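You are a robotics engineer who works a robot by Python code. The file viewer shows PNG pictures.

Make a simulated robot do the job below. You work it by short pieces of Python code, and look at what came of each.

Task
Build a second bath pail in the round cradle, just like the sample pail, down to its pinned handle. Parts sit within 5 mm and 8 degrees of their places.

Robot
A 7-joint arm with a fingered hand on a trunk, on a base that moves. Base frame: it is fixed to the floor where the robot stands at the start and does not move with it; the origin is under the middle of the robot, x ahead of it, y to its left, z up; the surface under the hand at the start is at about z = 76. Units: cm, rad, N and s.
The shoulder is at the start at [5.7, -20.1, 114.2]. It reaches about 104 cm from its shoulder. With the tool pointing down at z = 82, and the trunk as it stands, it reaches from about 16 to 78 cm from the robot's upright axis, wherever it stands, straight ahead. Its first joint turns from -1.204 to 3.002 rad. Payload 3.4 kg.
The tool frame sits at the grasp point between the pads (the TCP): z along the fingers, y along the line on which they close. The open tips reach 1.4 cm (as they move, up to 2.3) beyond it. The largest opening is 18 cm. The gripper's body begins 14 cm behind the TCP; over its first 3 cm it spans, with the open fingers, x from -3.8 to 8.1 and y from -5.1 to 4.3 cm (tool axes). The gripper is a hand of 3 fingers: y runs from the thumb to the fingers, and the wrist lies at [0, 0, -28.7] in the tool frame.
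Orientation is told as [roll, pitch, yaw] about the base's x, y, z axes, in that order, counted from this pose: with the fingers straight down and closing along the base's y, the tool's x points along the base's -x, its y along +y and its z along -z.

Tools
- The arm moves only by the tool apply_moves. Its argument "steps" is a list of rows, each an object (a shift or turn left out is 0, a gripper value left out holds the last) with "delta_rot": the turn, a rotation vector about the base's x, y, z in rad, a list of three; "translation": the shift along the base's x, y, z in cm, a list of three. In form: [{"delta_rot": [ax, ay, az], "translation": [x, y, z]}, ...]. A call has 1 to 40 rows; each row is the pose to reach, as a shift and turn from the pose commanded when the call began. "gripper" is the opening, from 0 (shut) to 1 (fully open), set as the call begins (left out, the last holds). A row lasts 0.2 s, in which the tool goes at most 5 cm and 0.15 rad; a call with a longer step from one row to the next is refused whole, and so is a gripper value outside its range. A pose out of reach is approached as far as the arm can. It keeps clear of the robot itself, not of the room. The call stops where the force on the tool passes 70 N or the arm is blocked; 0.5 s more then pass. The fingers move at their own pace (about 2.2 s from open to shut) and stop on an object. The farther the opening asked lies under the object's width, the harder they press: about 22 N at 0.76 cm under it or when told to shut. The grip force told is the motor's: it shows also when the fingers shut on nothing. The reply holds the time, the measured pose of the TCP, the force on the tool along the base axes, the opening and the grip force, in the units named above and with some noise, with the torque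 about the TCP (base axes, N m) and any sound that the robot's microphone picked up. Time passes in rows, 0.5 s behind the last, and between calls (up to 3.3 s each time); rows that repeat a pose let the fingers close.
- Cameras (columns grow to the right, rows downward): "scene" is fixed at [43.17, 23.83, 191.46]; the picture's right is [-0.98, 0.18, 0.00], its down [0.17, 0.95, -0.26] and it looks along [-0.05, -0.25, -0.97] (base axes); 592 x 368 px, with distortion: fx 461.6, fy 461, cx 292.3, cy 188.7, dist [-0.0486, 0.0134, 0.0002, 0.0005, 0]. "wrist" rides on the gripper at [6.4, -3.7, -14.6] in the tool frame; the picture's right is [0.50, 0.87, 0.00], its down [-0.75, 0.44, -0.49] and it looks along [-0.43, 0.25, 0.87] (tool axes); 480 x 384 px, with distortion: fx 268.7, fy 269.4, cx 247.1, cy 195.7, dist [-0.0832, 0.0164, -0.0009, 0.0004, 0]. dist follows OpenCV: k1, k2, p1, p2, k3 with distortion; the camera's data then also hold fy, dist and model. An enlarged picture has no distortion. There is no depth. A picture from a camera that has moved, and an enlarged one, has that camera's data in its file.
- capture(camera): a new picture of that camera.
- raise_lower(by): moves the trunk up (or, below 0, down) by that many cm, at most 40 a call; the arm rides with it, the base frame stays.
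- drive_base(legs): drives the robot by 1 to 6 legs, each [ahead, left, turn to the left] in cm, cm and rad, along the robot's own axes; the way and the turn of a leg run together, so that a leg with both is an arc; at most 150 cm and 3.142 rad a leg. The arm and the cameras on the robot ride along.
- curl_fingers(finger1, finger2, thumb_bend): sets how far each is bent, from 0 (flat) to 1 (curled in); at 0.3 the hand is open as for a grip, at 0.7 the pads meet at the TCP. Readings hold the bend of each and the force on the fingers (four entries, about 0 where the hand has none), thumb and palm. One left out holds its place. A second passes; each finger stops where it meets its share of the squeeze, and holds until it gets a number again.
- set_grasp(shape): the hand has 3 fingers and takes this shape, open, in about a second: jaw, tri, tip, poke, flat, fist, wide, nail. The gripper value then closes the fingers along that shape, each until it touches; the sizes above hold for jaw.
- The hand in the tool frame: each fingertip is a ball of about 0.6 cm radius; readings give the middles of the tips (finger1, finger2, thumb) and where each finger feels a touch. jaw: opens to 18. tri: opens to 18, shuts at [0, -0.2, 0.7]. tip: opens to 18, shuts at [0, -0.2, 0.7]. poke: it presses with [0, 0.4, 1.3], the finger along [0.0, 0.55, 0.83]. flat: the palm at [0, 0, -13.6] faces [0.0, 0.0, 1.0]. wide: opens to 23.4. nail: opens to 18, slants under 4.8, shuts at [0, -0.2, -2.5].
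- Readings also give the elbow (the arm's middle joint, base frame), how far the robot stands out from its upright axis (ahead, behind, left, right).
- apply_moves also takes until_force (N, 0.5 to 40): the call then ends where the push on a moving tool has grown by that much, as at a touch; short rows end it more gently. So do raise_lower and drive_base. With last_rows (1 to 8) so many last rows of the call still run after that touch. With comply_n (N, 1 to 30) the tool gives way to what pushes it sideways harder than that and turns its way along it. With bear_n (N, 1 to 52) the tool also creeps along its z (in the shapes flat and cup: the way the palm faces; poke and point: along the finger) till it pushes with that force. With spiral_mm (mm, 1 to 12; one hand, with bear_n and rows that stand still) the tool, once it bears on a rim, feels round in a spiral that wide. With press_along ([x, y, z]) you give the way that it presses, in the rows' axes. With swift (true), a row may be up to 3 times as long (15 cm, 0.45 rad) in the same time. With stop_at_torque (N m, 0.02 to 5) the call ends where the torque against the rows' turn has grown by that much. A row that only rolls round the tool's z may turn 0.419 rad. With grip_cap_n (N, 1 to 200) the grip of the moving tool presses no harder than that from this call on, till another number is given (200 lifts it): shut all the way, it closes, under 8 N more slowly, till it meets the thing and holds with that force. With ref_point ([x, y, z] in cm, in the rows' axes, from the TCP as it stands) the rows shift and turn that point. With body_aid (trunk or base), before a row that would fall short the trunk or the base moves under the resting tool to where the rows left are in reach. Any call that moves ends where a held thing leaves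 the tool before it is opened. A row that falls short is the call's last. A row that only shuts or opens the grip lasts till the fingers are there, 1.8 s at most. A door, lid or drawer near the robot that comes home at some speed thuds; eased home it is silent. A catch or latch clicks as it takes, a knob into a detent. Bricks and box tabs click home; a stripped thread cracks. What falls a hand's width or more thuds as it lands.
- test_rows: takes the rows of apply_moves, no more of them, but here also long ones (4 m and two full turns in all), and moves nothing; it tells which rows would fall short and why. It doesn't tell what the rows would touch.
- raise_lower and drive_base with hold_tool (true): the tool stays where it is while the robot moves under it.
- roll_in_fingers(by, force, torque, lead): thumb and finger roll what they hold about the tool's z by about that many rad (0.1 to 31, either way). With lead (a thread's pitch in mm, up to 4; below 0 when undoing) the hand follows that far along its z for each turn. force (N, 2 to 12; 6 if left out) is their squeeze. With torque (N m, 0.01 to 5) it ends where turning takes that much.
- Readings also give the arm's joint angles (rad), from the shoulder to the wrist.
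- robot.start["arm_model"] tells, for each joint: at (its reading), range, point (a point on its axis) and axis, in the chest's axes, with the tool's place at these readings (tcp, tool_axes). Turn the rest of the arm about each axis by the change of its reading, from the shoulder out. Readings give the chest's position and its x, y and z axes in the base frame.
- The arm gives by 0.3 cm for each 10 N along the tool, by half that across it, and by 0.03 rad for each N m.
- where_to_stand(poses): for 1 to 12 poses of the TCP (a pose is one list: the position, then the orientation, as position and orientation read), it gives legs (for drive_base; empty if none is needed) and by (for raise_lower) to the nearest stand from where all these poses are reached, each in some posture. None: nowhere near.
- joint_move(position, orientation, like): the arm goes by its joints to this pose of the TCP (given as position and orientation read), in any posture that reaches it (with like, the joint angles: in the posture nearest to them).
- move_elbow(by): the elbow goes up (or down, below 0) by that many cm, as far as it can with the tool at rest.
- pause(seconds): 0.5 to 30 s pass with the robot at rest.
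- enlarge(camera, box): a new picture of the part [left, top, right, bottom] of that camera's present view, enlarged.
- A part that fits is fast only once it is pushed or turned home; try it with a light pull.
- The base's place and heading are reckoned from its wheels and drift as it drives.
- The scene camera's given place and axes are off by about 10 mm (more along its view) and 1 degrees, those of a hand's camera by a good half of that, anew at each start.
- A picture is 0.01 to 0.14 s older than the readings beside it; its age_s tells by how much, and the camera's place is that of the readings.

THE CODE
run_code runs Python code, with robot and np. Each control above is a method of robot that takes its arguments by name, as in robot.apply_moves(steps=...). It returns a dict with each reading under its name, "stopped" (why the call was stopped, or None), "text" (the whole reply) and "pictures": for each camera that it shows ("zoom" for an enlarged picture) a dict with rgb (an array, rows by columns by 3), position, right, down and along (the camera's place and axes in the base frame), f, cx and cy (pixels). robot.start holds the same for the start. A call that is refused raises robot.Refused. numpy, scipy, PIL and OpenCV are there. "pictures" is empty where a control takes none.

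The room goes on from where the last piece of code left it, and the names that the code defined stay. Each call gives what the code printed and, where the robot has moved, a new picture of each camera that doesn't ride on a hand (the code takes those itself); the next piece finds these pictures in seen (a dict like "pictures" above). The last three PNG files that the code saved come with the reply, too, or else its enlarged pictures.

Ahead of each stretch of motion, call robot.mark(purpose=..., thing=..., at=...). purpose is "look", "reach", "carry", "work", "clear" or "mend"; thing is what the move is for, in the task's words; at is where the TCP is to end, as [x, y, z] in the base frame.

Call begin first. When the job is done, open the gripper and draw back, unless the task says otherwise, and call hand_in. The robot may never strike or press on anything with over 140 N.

Request:
begin()

```text
The code runs in /workdir/runs/start0.
clock: 0.0
position: [49.63, -16.77, 110.29]
orientation: [0.0, 0.0, -0.001]
wrist_force: [-0.1, 0.2, 0.0]
moment: [-0.03, 0.02, 0.03]
grip_width: 17.97
finger_force: 0.1
shape: jaw
bend: [0.3, 0.3, 0.3]
finger forces: [0.0, 0.0, 0.0, 0.0, 0.0, 0.0]
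fingertips: [[8.34, 4.78, 0.66], [-8.35, 4.8, 0.75], [0.04, -9.57, 0.68]]
joint angles: [1.981, 0.763, -1.302, 1.648, -1.311, 2.012, 2.541]
elbow: [34.28, -44.22, 123.73]
trunk travel left (down, up): [-25.0, 29.2]
robot x, y, heading: [0.24, -0.11, 0.004]
stands out: [60.7, 25.6, 23.9, 53.0]
chest position: [4.12, -0.41, 114.37]
chest axes: [[0.9919, 0.0005, -0.1272], [0.0, 1.0, 0.0042], [0.1272, -0.0042, 0.9919]]
at 0 s; pictures: scene
```

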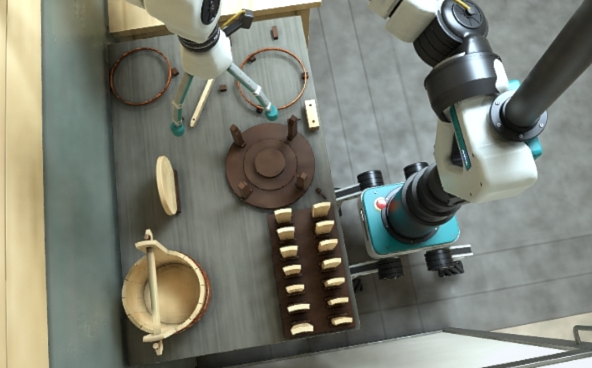

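```python
import numpy as np, cv2, json
from PIL import Image
print(robot.start.keys())
for k,v in robot.start.items():
    if k not in('pictures',): print(k, v)
p=robot.start['pictures']['scene']
print({k:v for k,v in p.items() if k!='rgb'})
def save(pic,name,scale=1):
    im=Image.fromarray(pic['rgb'])
    if scale!=1: im=im.resize((int(im.width*scale),int(im.height*scale)),Image.LANCZOS)
    im.save(name)
r=robot.enlarge(camera='scene',box=[100,0,370,368])
print(r['text']); z=r['pictures']['zoom']; print(z['rgb'].shape,{k:v for k,v in z.items() if k!='rgb'})
save(z,'a.png')
r=robot.capture(camera='wrist'); w0=r['pictures']['wrist']; save(w0,'w.png',2)
print({k:v for k,v in w0.items() if k!='rgb'})
```

```text
dict_keys(['stopped', 'text', 'clock', 'position', 'orientation', 'wrist_force', 'moment', 'grip_width', 'finger_force', 'shape', 'bend', 'finger forces', 'fingertips', 'joint angles', 'elbow', 'trunk travel left (down, up)', 'robot x, y, heading', 'stands out', 'chest position', 'chest axes', 'pictures', 'arm_model'])
stopped None
text clock: 0.0
position: [49.63, -16.77, 110.29]
orientation: [0.0, 0.0, -0.001]
wrist_force: [-0.1, 0.2, 0.0]
moment: [-0.03, 0.02, 0.03]
grip_width: 17.97
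finger_force: 0.1
shape: jaw
bend: [0.3, 0.3, 0.3]
finger forces: [0.0, 0.0, 0.0, 0.0, 0.0, 0.0]
fingertips: [[8.34, 4.78, 0.66], [-8.35, 4.8, 0.75], [0.04, -9.57, 0.68]]
joint angles: [1.981, 0.763, -1.302, 1.648, -1.311, 2.012, 2.541]
elbow: [34.28, -44.22, 123.73]
trunk travel left (down, up): [-25.0, 29.2]
robot x, y, heading: [0.24, -0.11, 0.004]
stands out: [60.7, 25.6, 23.9, 53.0]
chest position: [4.12, -0.41, 114.37]
chest axes: [[0.9919, 0.0005, -0.1272], [0.0, 1.0, 0.0042], [0.1272, -0.0042, 0.9919]]
clock 0.0
position [49.63, -16.77, 110.29]
orientation [0.0, 0.0, -0.001]
wrist_force [-0.1, 0.2, 0.0]
moment [-0.03, 0.02, 0.03]
grip_width 17.97
finger_force 0.1
shape jaw
bend [0.3, 0.3, 0.3]
finger forces [0.0, 0.0, 0.0, 0.0, 0.0, 0.0]
fingertips [[8.34, 4.78, 0.66], [-8.35, 4.8, 0.75], [0.04, -9.57, 0.68]]
joint angles [1.981, 0.763, -1.302, 1.648, -1.311, 2.012, 2.541]
elbow [34.28, -44.22, 123.73]
trunk travel left (down, up) [-25.0, 29.2]
robot x, y, heading [0.24, -0.11, 0.004]
stands out [60.7, 25.6, 23.9, 53.0]
chest position [4.12, -0.41, 114.37]
chest axes [[0.9919, 0.0005, -0.1272], [0.0, 1.0, 0.0042], [0.1272, -0.0042, 0.9919]]
arm_model {'at': [1.9806, 0.76271, -1.30271, 1.64689, -1.31092, 2.01149, 2.54068], 'range': [[-1.15192, 2.96706], [-0.40143, 2.56563], [-2.56563, 2.56563], [0.03491, 2.51327], [-2.86234, 2.86234], [-2.00713, 2.00713], [-3.00197, 3.00197]], 'point': [[1.57, -12.12, 0.07], [1.56, -19.62, 0.1], [9.2, -27.58, 3.49], [28.64, -43.92, 13.03], [36.02, -37.44, 19.59], [41.52, -15.59, 30.52], [42.24, -15.63, 25.07]], 'axis': [[-0.0005, -1.0, 0.0042], [0.4019, -0.004, -0.9157], [0.6617, -0.69, 0.2935], [-0.5552, -0.1878, 0.8102], [0.4522, 0.7494, 0.4836], [-0.8173, 0.5653, -0.1119], [0.1302, -0.008, -0.9915]], 'slides': [False, False, False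, False, False, False, False], 'tcp': [45.26, -15.82, 2.05], 'tool_axes': [[-0.9915, -0.0002, -0.1302], [0.0009, 1.0, -0.0079], [0.1302, -0.008, -0.9915]]}
{'position': array([ 43.17,  23.83, 191.46]), 'right': array([-0.9843,  0.1768,  0.    ]), 'down': array([ 0.1708,  0.9509, -0.2582]), 'along': array([-0.0456, -0.2542, -0.9661]), 'f': 461.6, 'cx': 292.3, 'cy': 188.7, 'fy': 461.0, 'dist': array([-0.0486,  0.0134,  0.0002,  0.0005,  0.    ]), 'model': 'radial', 'age_s': 0.016}
1.00 times; it has an f, cx and cy of its own
(373, 592, 3) {'position': array([ 43.17,  23.83, 191.46]), 'right': array([-0.9843,  0.1768,  0.    ]), 'down': array([ 0.1708,  0.9509, -0.2582]), 'along': array([-0.0456, -0.2542, -0.9661]), 'f': 460.3, 'cx': 307.5, 'cy': 191.4, 'age_s': 0.016}
{'position': array([ 43.23, -20.29, 124.88]), 'right': array([-5.005e-01,  8.657e-01, -2.000e-04]), 'down': array([0.7536, 0.4359, 0.492 ]), 'along': array([ 0.426 ,  0.2462, -0.8707]), 'f': 268.7, 'cx': 247.1, 'cy': 195.7, 'fy': 269.4, 'dist': array([-0.0832,  0.0164, -0.0009,  0.0004,  0.    ]), 'model': 'radial', 'age_s': 0.029}
at 0 s; pictures: a.png, w.png
```

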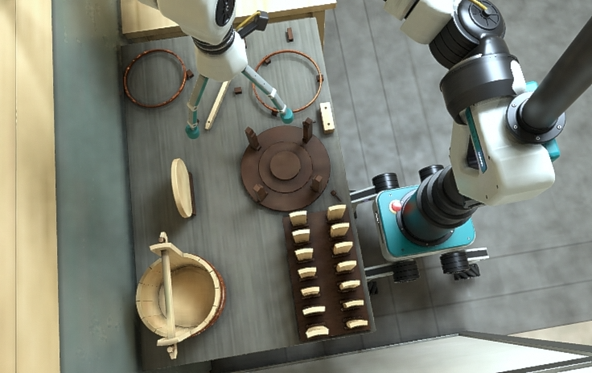

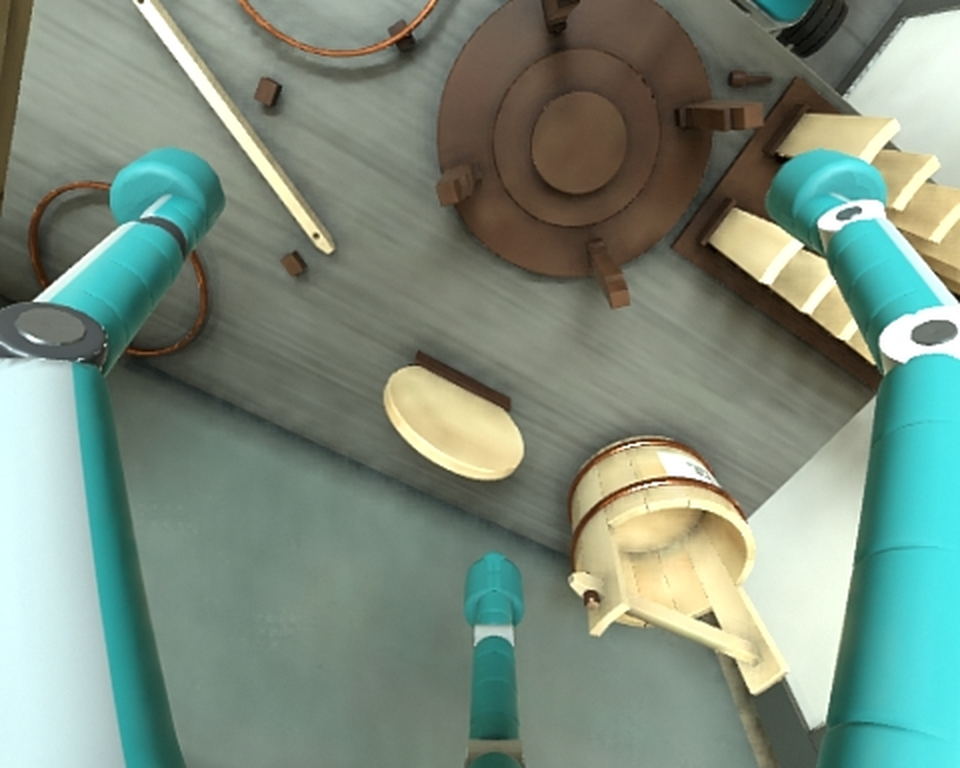

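```python
Z={}
def zoom(cam,box,name,scale=1):
    r=robot.enlarge(camera=cam,box=box); z=r['pictures']['zoom']; Z[name]=z
    save(z,name+'.png',scale); print(name,r['text'],z['rgb'].shape,z['f'],z['cx'],z['cy'])
    return z
zoom('scene',[110,220,230,365],'s_pail',2)
zoom('scene',[215,105,335,215],'s_cradle',2)
zoom('scene',[255,190,375,345],'s_rack',2)
```

```text
s_pail 2.53 times; it has an f, cx and cy of its own (373, 592, 3) 1166.5 608.5 -79.3
s_cradle 3.38 times; it has an f, cx and cy of its own (373, 592, 3) 1559.4 354.7 283.9
s_rack 2.39 times; it has an f, cx and cy of its own (373, 592, 3) 1103.2 241.3 -3.3
at 0 s; pictures: s_pail.png, s_cradle.png, s_rack.png
```

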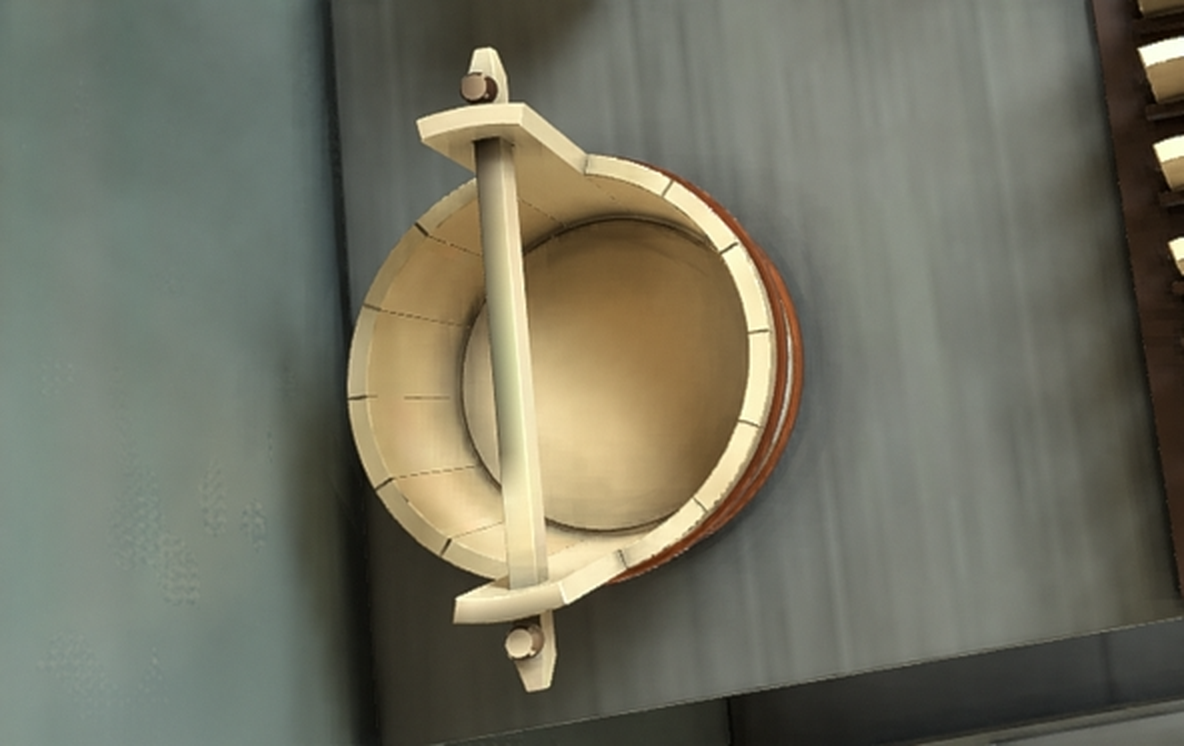

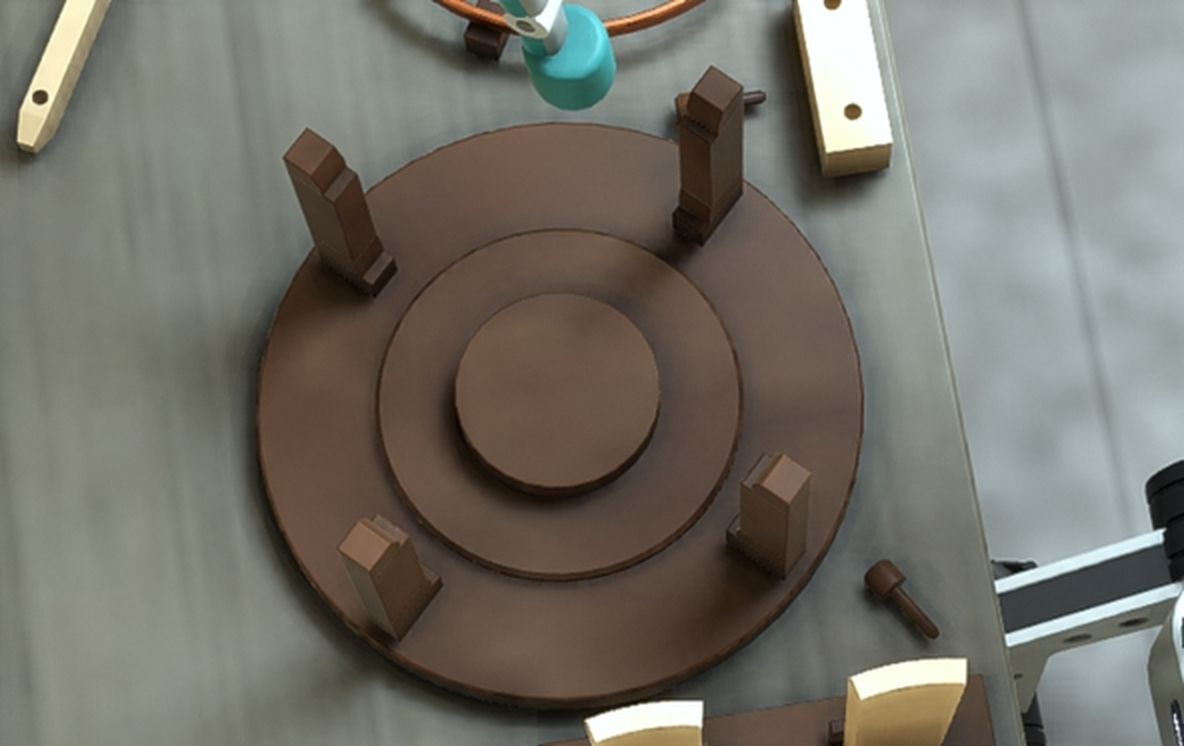

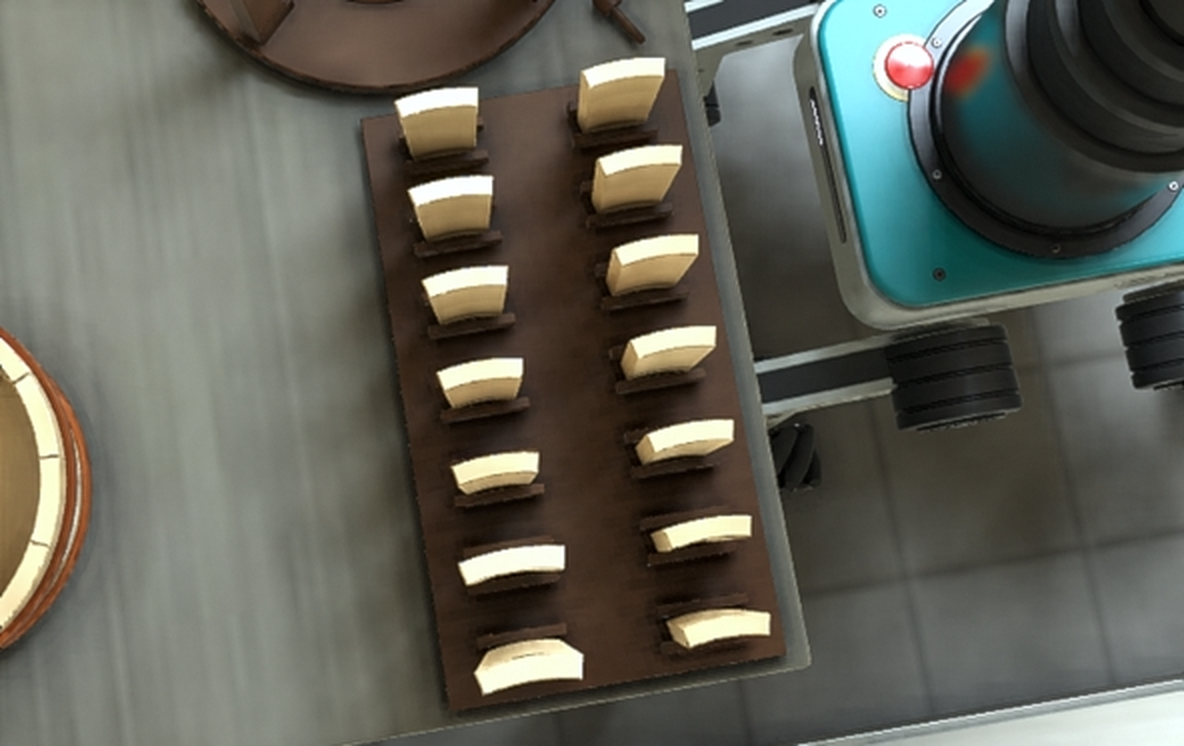

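```python
zoom('scene',[100,20,240,140],'s_left',2)
zoom('scene',[215,15,335,135],'s_hoop',2)
zoom('wrist',[275,205,405,355],'w_pail',2)
```

```text
s_left 3.04 times; it has an f, cx and cy of its own (373, 592, 3) 1404.8 672.7 521.8
s_hoop 3.07 times; it has an f, cx and cy of its own (373, 592, 3) 1416.5 349.6 538.3
w_pail 2.41 times; it has an f, cx and cy of its own (384, 480, 3) 648.5 4.5 -22.6
at 0 s; pictures: s_left.png, s_hoop.png, w_pail.png
```

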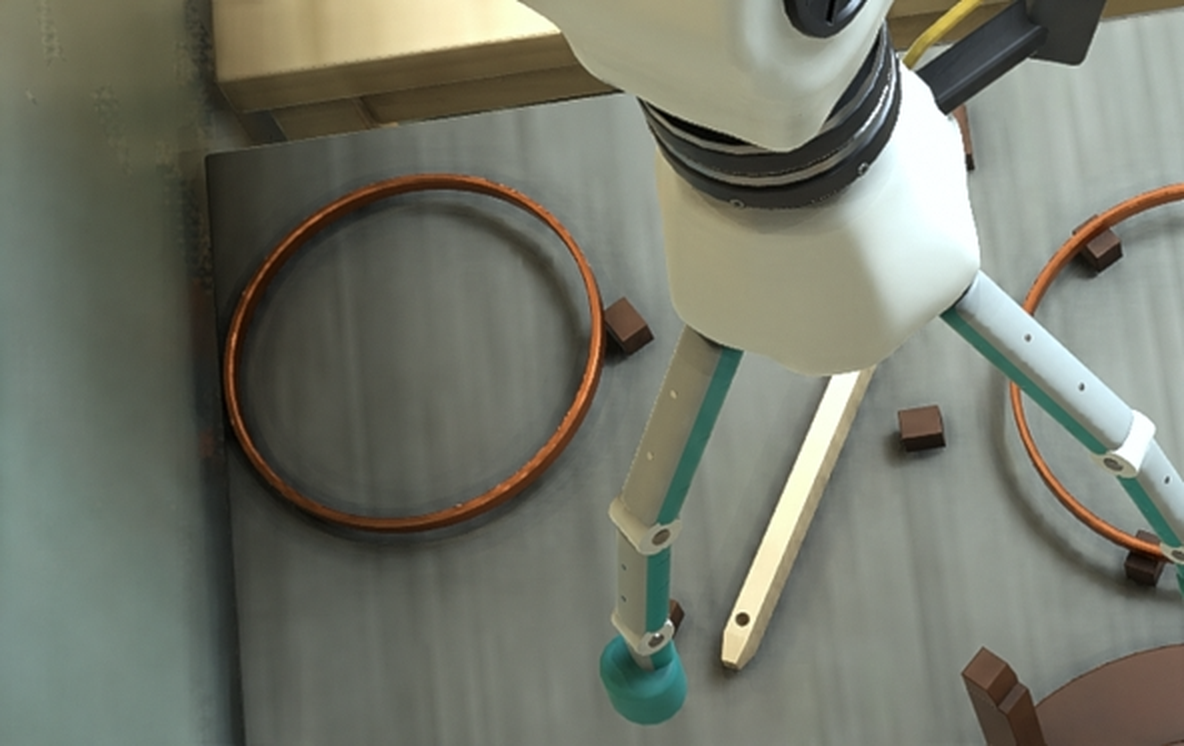

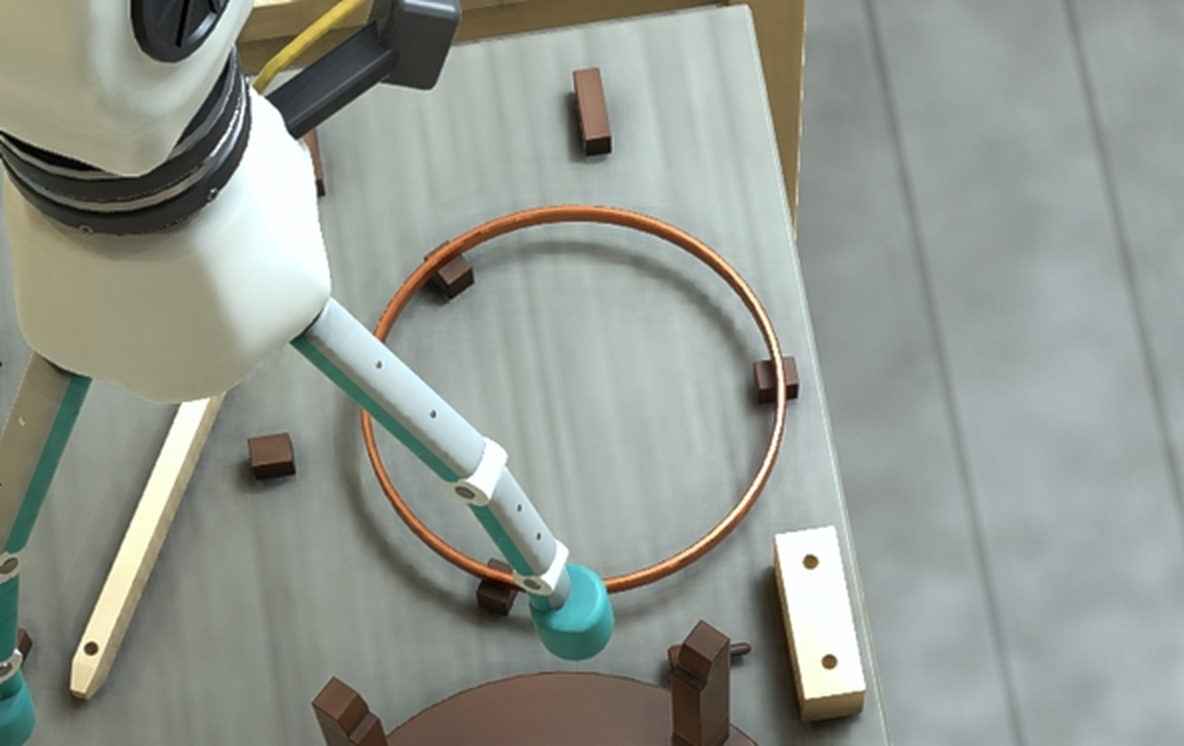

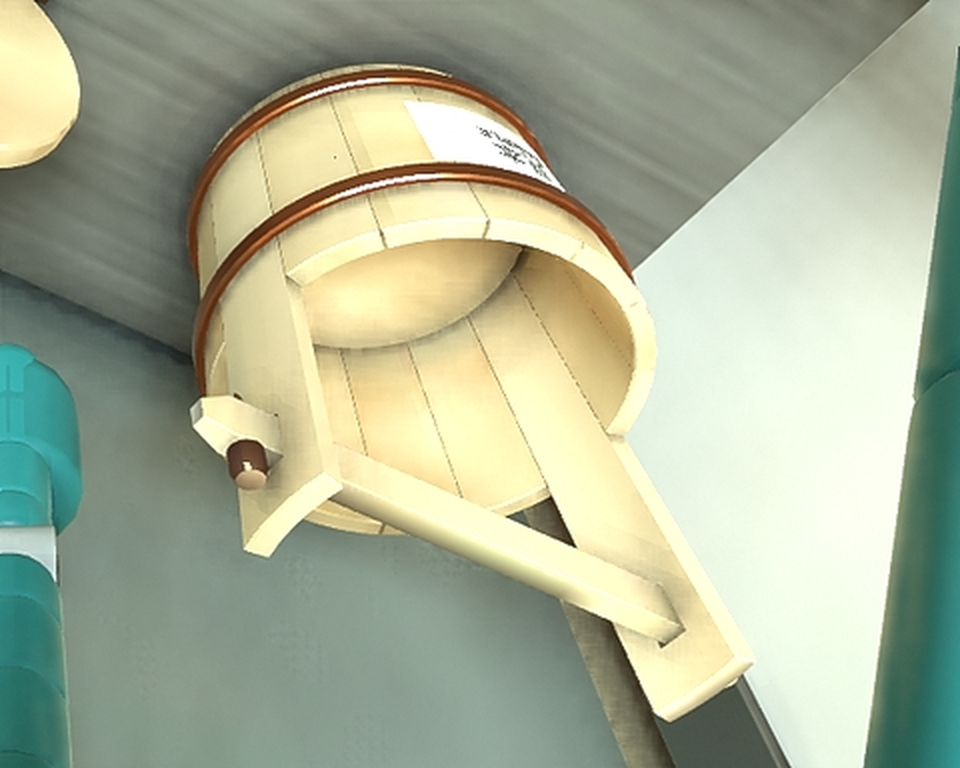

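```python
zoom('wrist',[205,0,395,160],'w_cradle',2)
zoom('wrist',[320,215,370,255],'w_label',2)
zoom('scene',[130,145,210,225],'s_disc',2)
```

```text
w_cradle 2.23 times; it has an f, cx and cy of its own (384, 480, 3) 599.4 113.3 463.7
w_label 9.20 times; it has an f, cx and cy of its own (384, 480, 3) 2472.9 -675.6 -175.6
s_disc 4.63 times; it has an f, cx and cy of its own (373, 592, 3) 2136.4 865.1 204.0
at 0 s; pictures: w_cradle.png, w_label.png, s_disc.png
```

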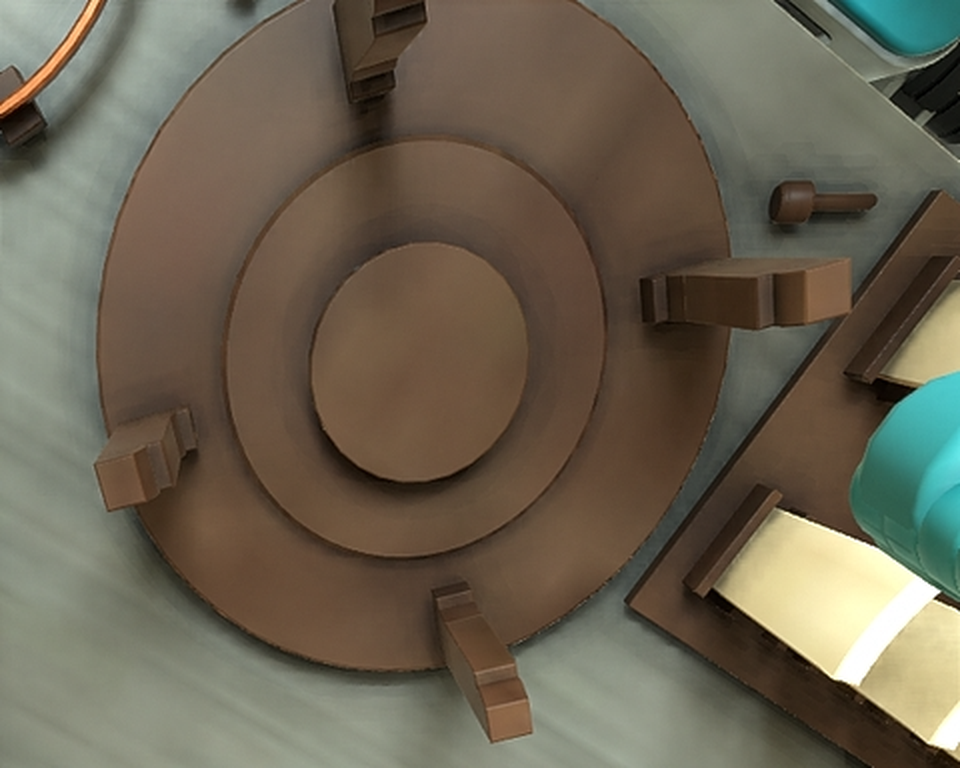

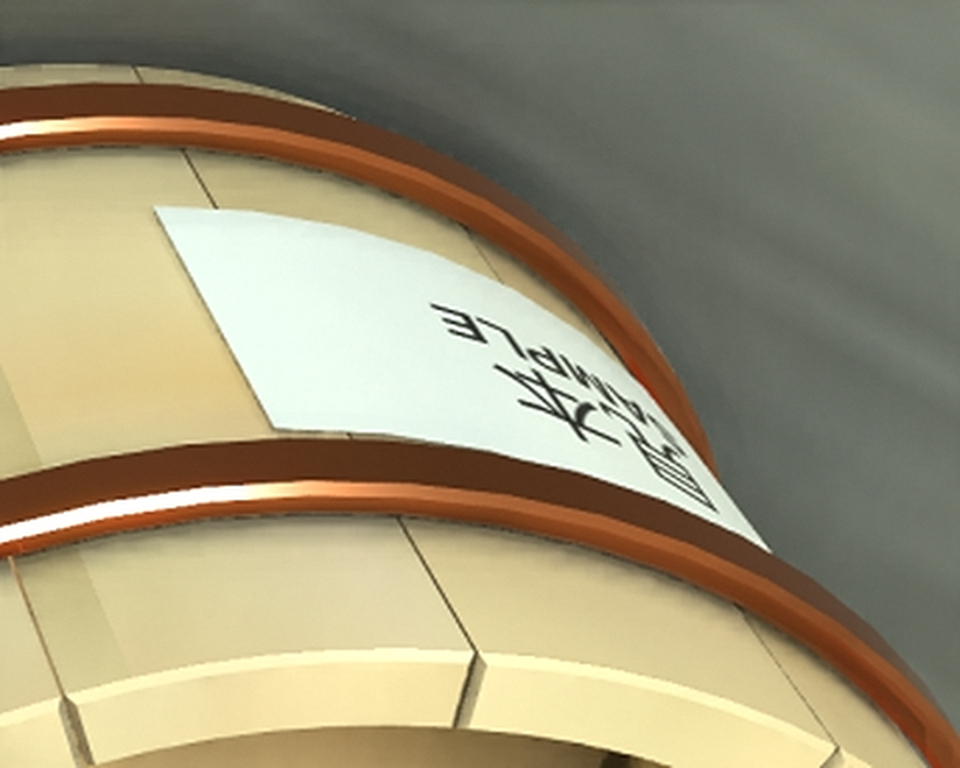

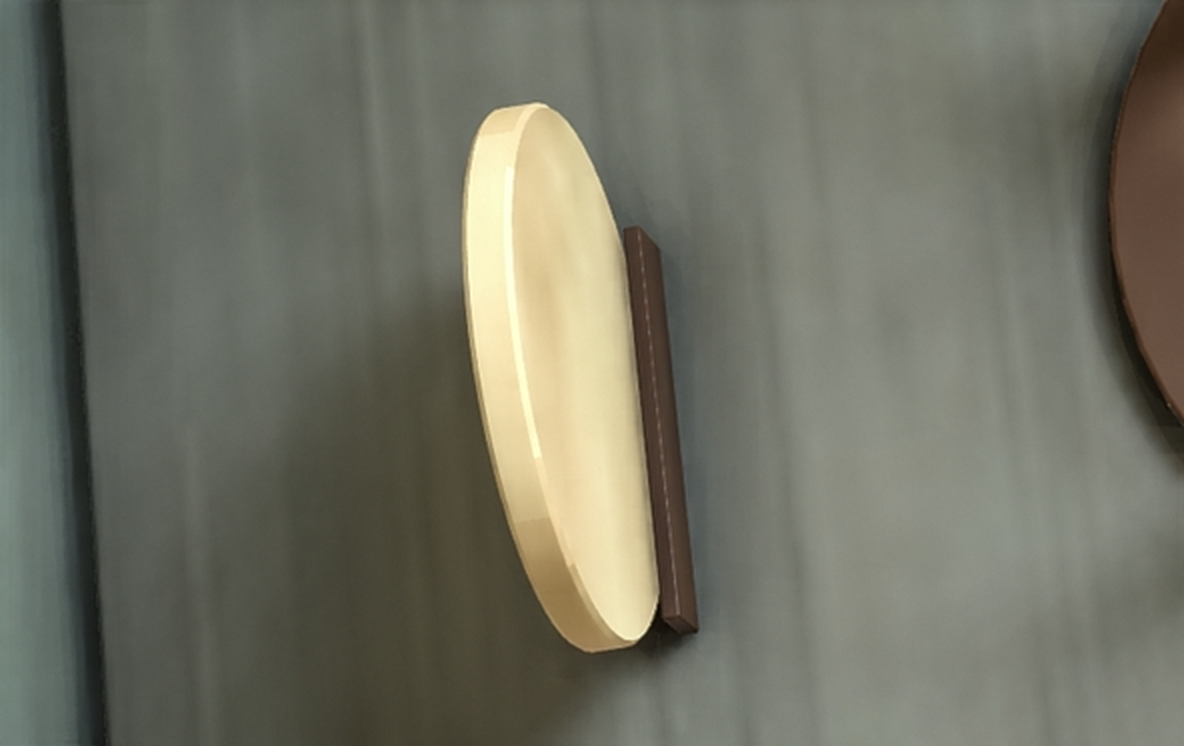

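```python
import time, pickle
from scipy.spatial.transform import Rotation as Rot
from scipy.optimize import least_squares
CAMS={'scene':(592,368,461.6,292.3,188.7),'wrist':(480,384,268.7,247.1,195.7)}
def mosaic(cam,box=None,s=5):
    W,H,f,cx,cy=CAMS[cam]
    if box is None: box=[0,0,W,H]
    tw,th=W/s*0.9,H/s*0.9
    nx=int(np.ceil((box[2]-box[0])/tw)); ny=int(np.ceil((box[3]-box[1])/th))
    F=f*s; pad=20
    ox,oy=box[0]-pad,box[1]-pad
    OW,OH=int((box[2]-box[0]+2*pad)*s),int((box[3]-box[1]+2*pad)*s)
    CX,CY=(cx-ox)*s,(cy-oy)*s
    acc=np.zeros((OH,OW,3),np.float32); wt=np.zeros((OH,OW),np.float32)
    for j in range(ny):
        for i in range(nx):
            xc=box[0]+(i+.5)*(box[2]-box[0])/nx; yc=box[1]+(j+.5)*(box[3]-box[1])/ny
            hw,hh=W/s/2,H/s/2
            xc=min(max(xc,hw),W-hw); yc=min(max(yc,hh),H-hh)
            b=[int(round(xc-hw)),int(round(yc-hh)),int(round(xc+hw)),int(round(yc+hh))]
            z=robot.enlarge(camera=cam,box=b)['pictures']['zoom']
            k=F/z['f']; M=np.array([[k,0,CX-k*z['cx']],[0,k,CY-k*z['cy']]])
            h,w=z['rgb'].shape[:2]
            ww=np.minimum(np.minimum(np.arange(w),np.arange(w)[::-1])[None,:],np.minimum(np.arange(h),np.arange(h)[::-1])[:,None]).astype(np.float32)**2+1e-3
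            a=cv2.warpAffine(z['rgb'].astype(np.float32),M,(OW,OH),flags=cv2.INTER_CUBIC,borderMode=cv2.BORDER_REPLICATE)
            m=cv2.warpAffine(ww,M,(OW,OH),flags=cv2.INTER_LINEAR)
            acc+=a*m[...,None]; wt+=m
    rgb=np.clip(acc/np.maximum(wt,1e-6)[...,None],0,255).astype(np.uint8)
    return dict(rgb=rgb,f=F,cx=CX,cy=CY,position=z['position'],right=z['right'],down=z['down'],along=z['along'])
t=time.time()
S0=mosaic('scene',[100,10,365,368],6); print(time.time()-t,S0['rgb'].shape)
W0=mosaic('wrist',None,4); print(time.time()-t,W0['rgb'].shape)
save(S0,'S0.png'); save(W0,'W0.png')
```

```text
52.747530937194824 (2388, 1830, 3)
97.93603110313416 (1696, 2080, 3)
at 0 s; pictures: none, as the robot has not moved
```

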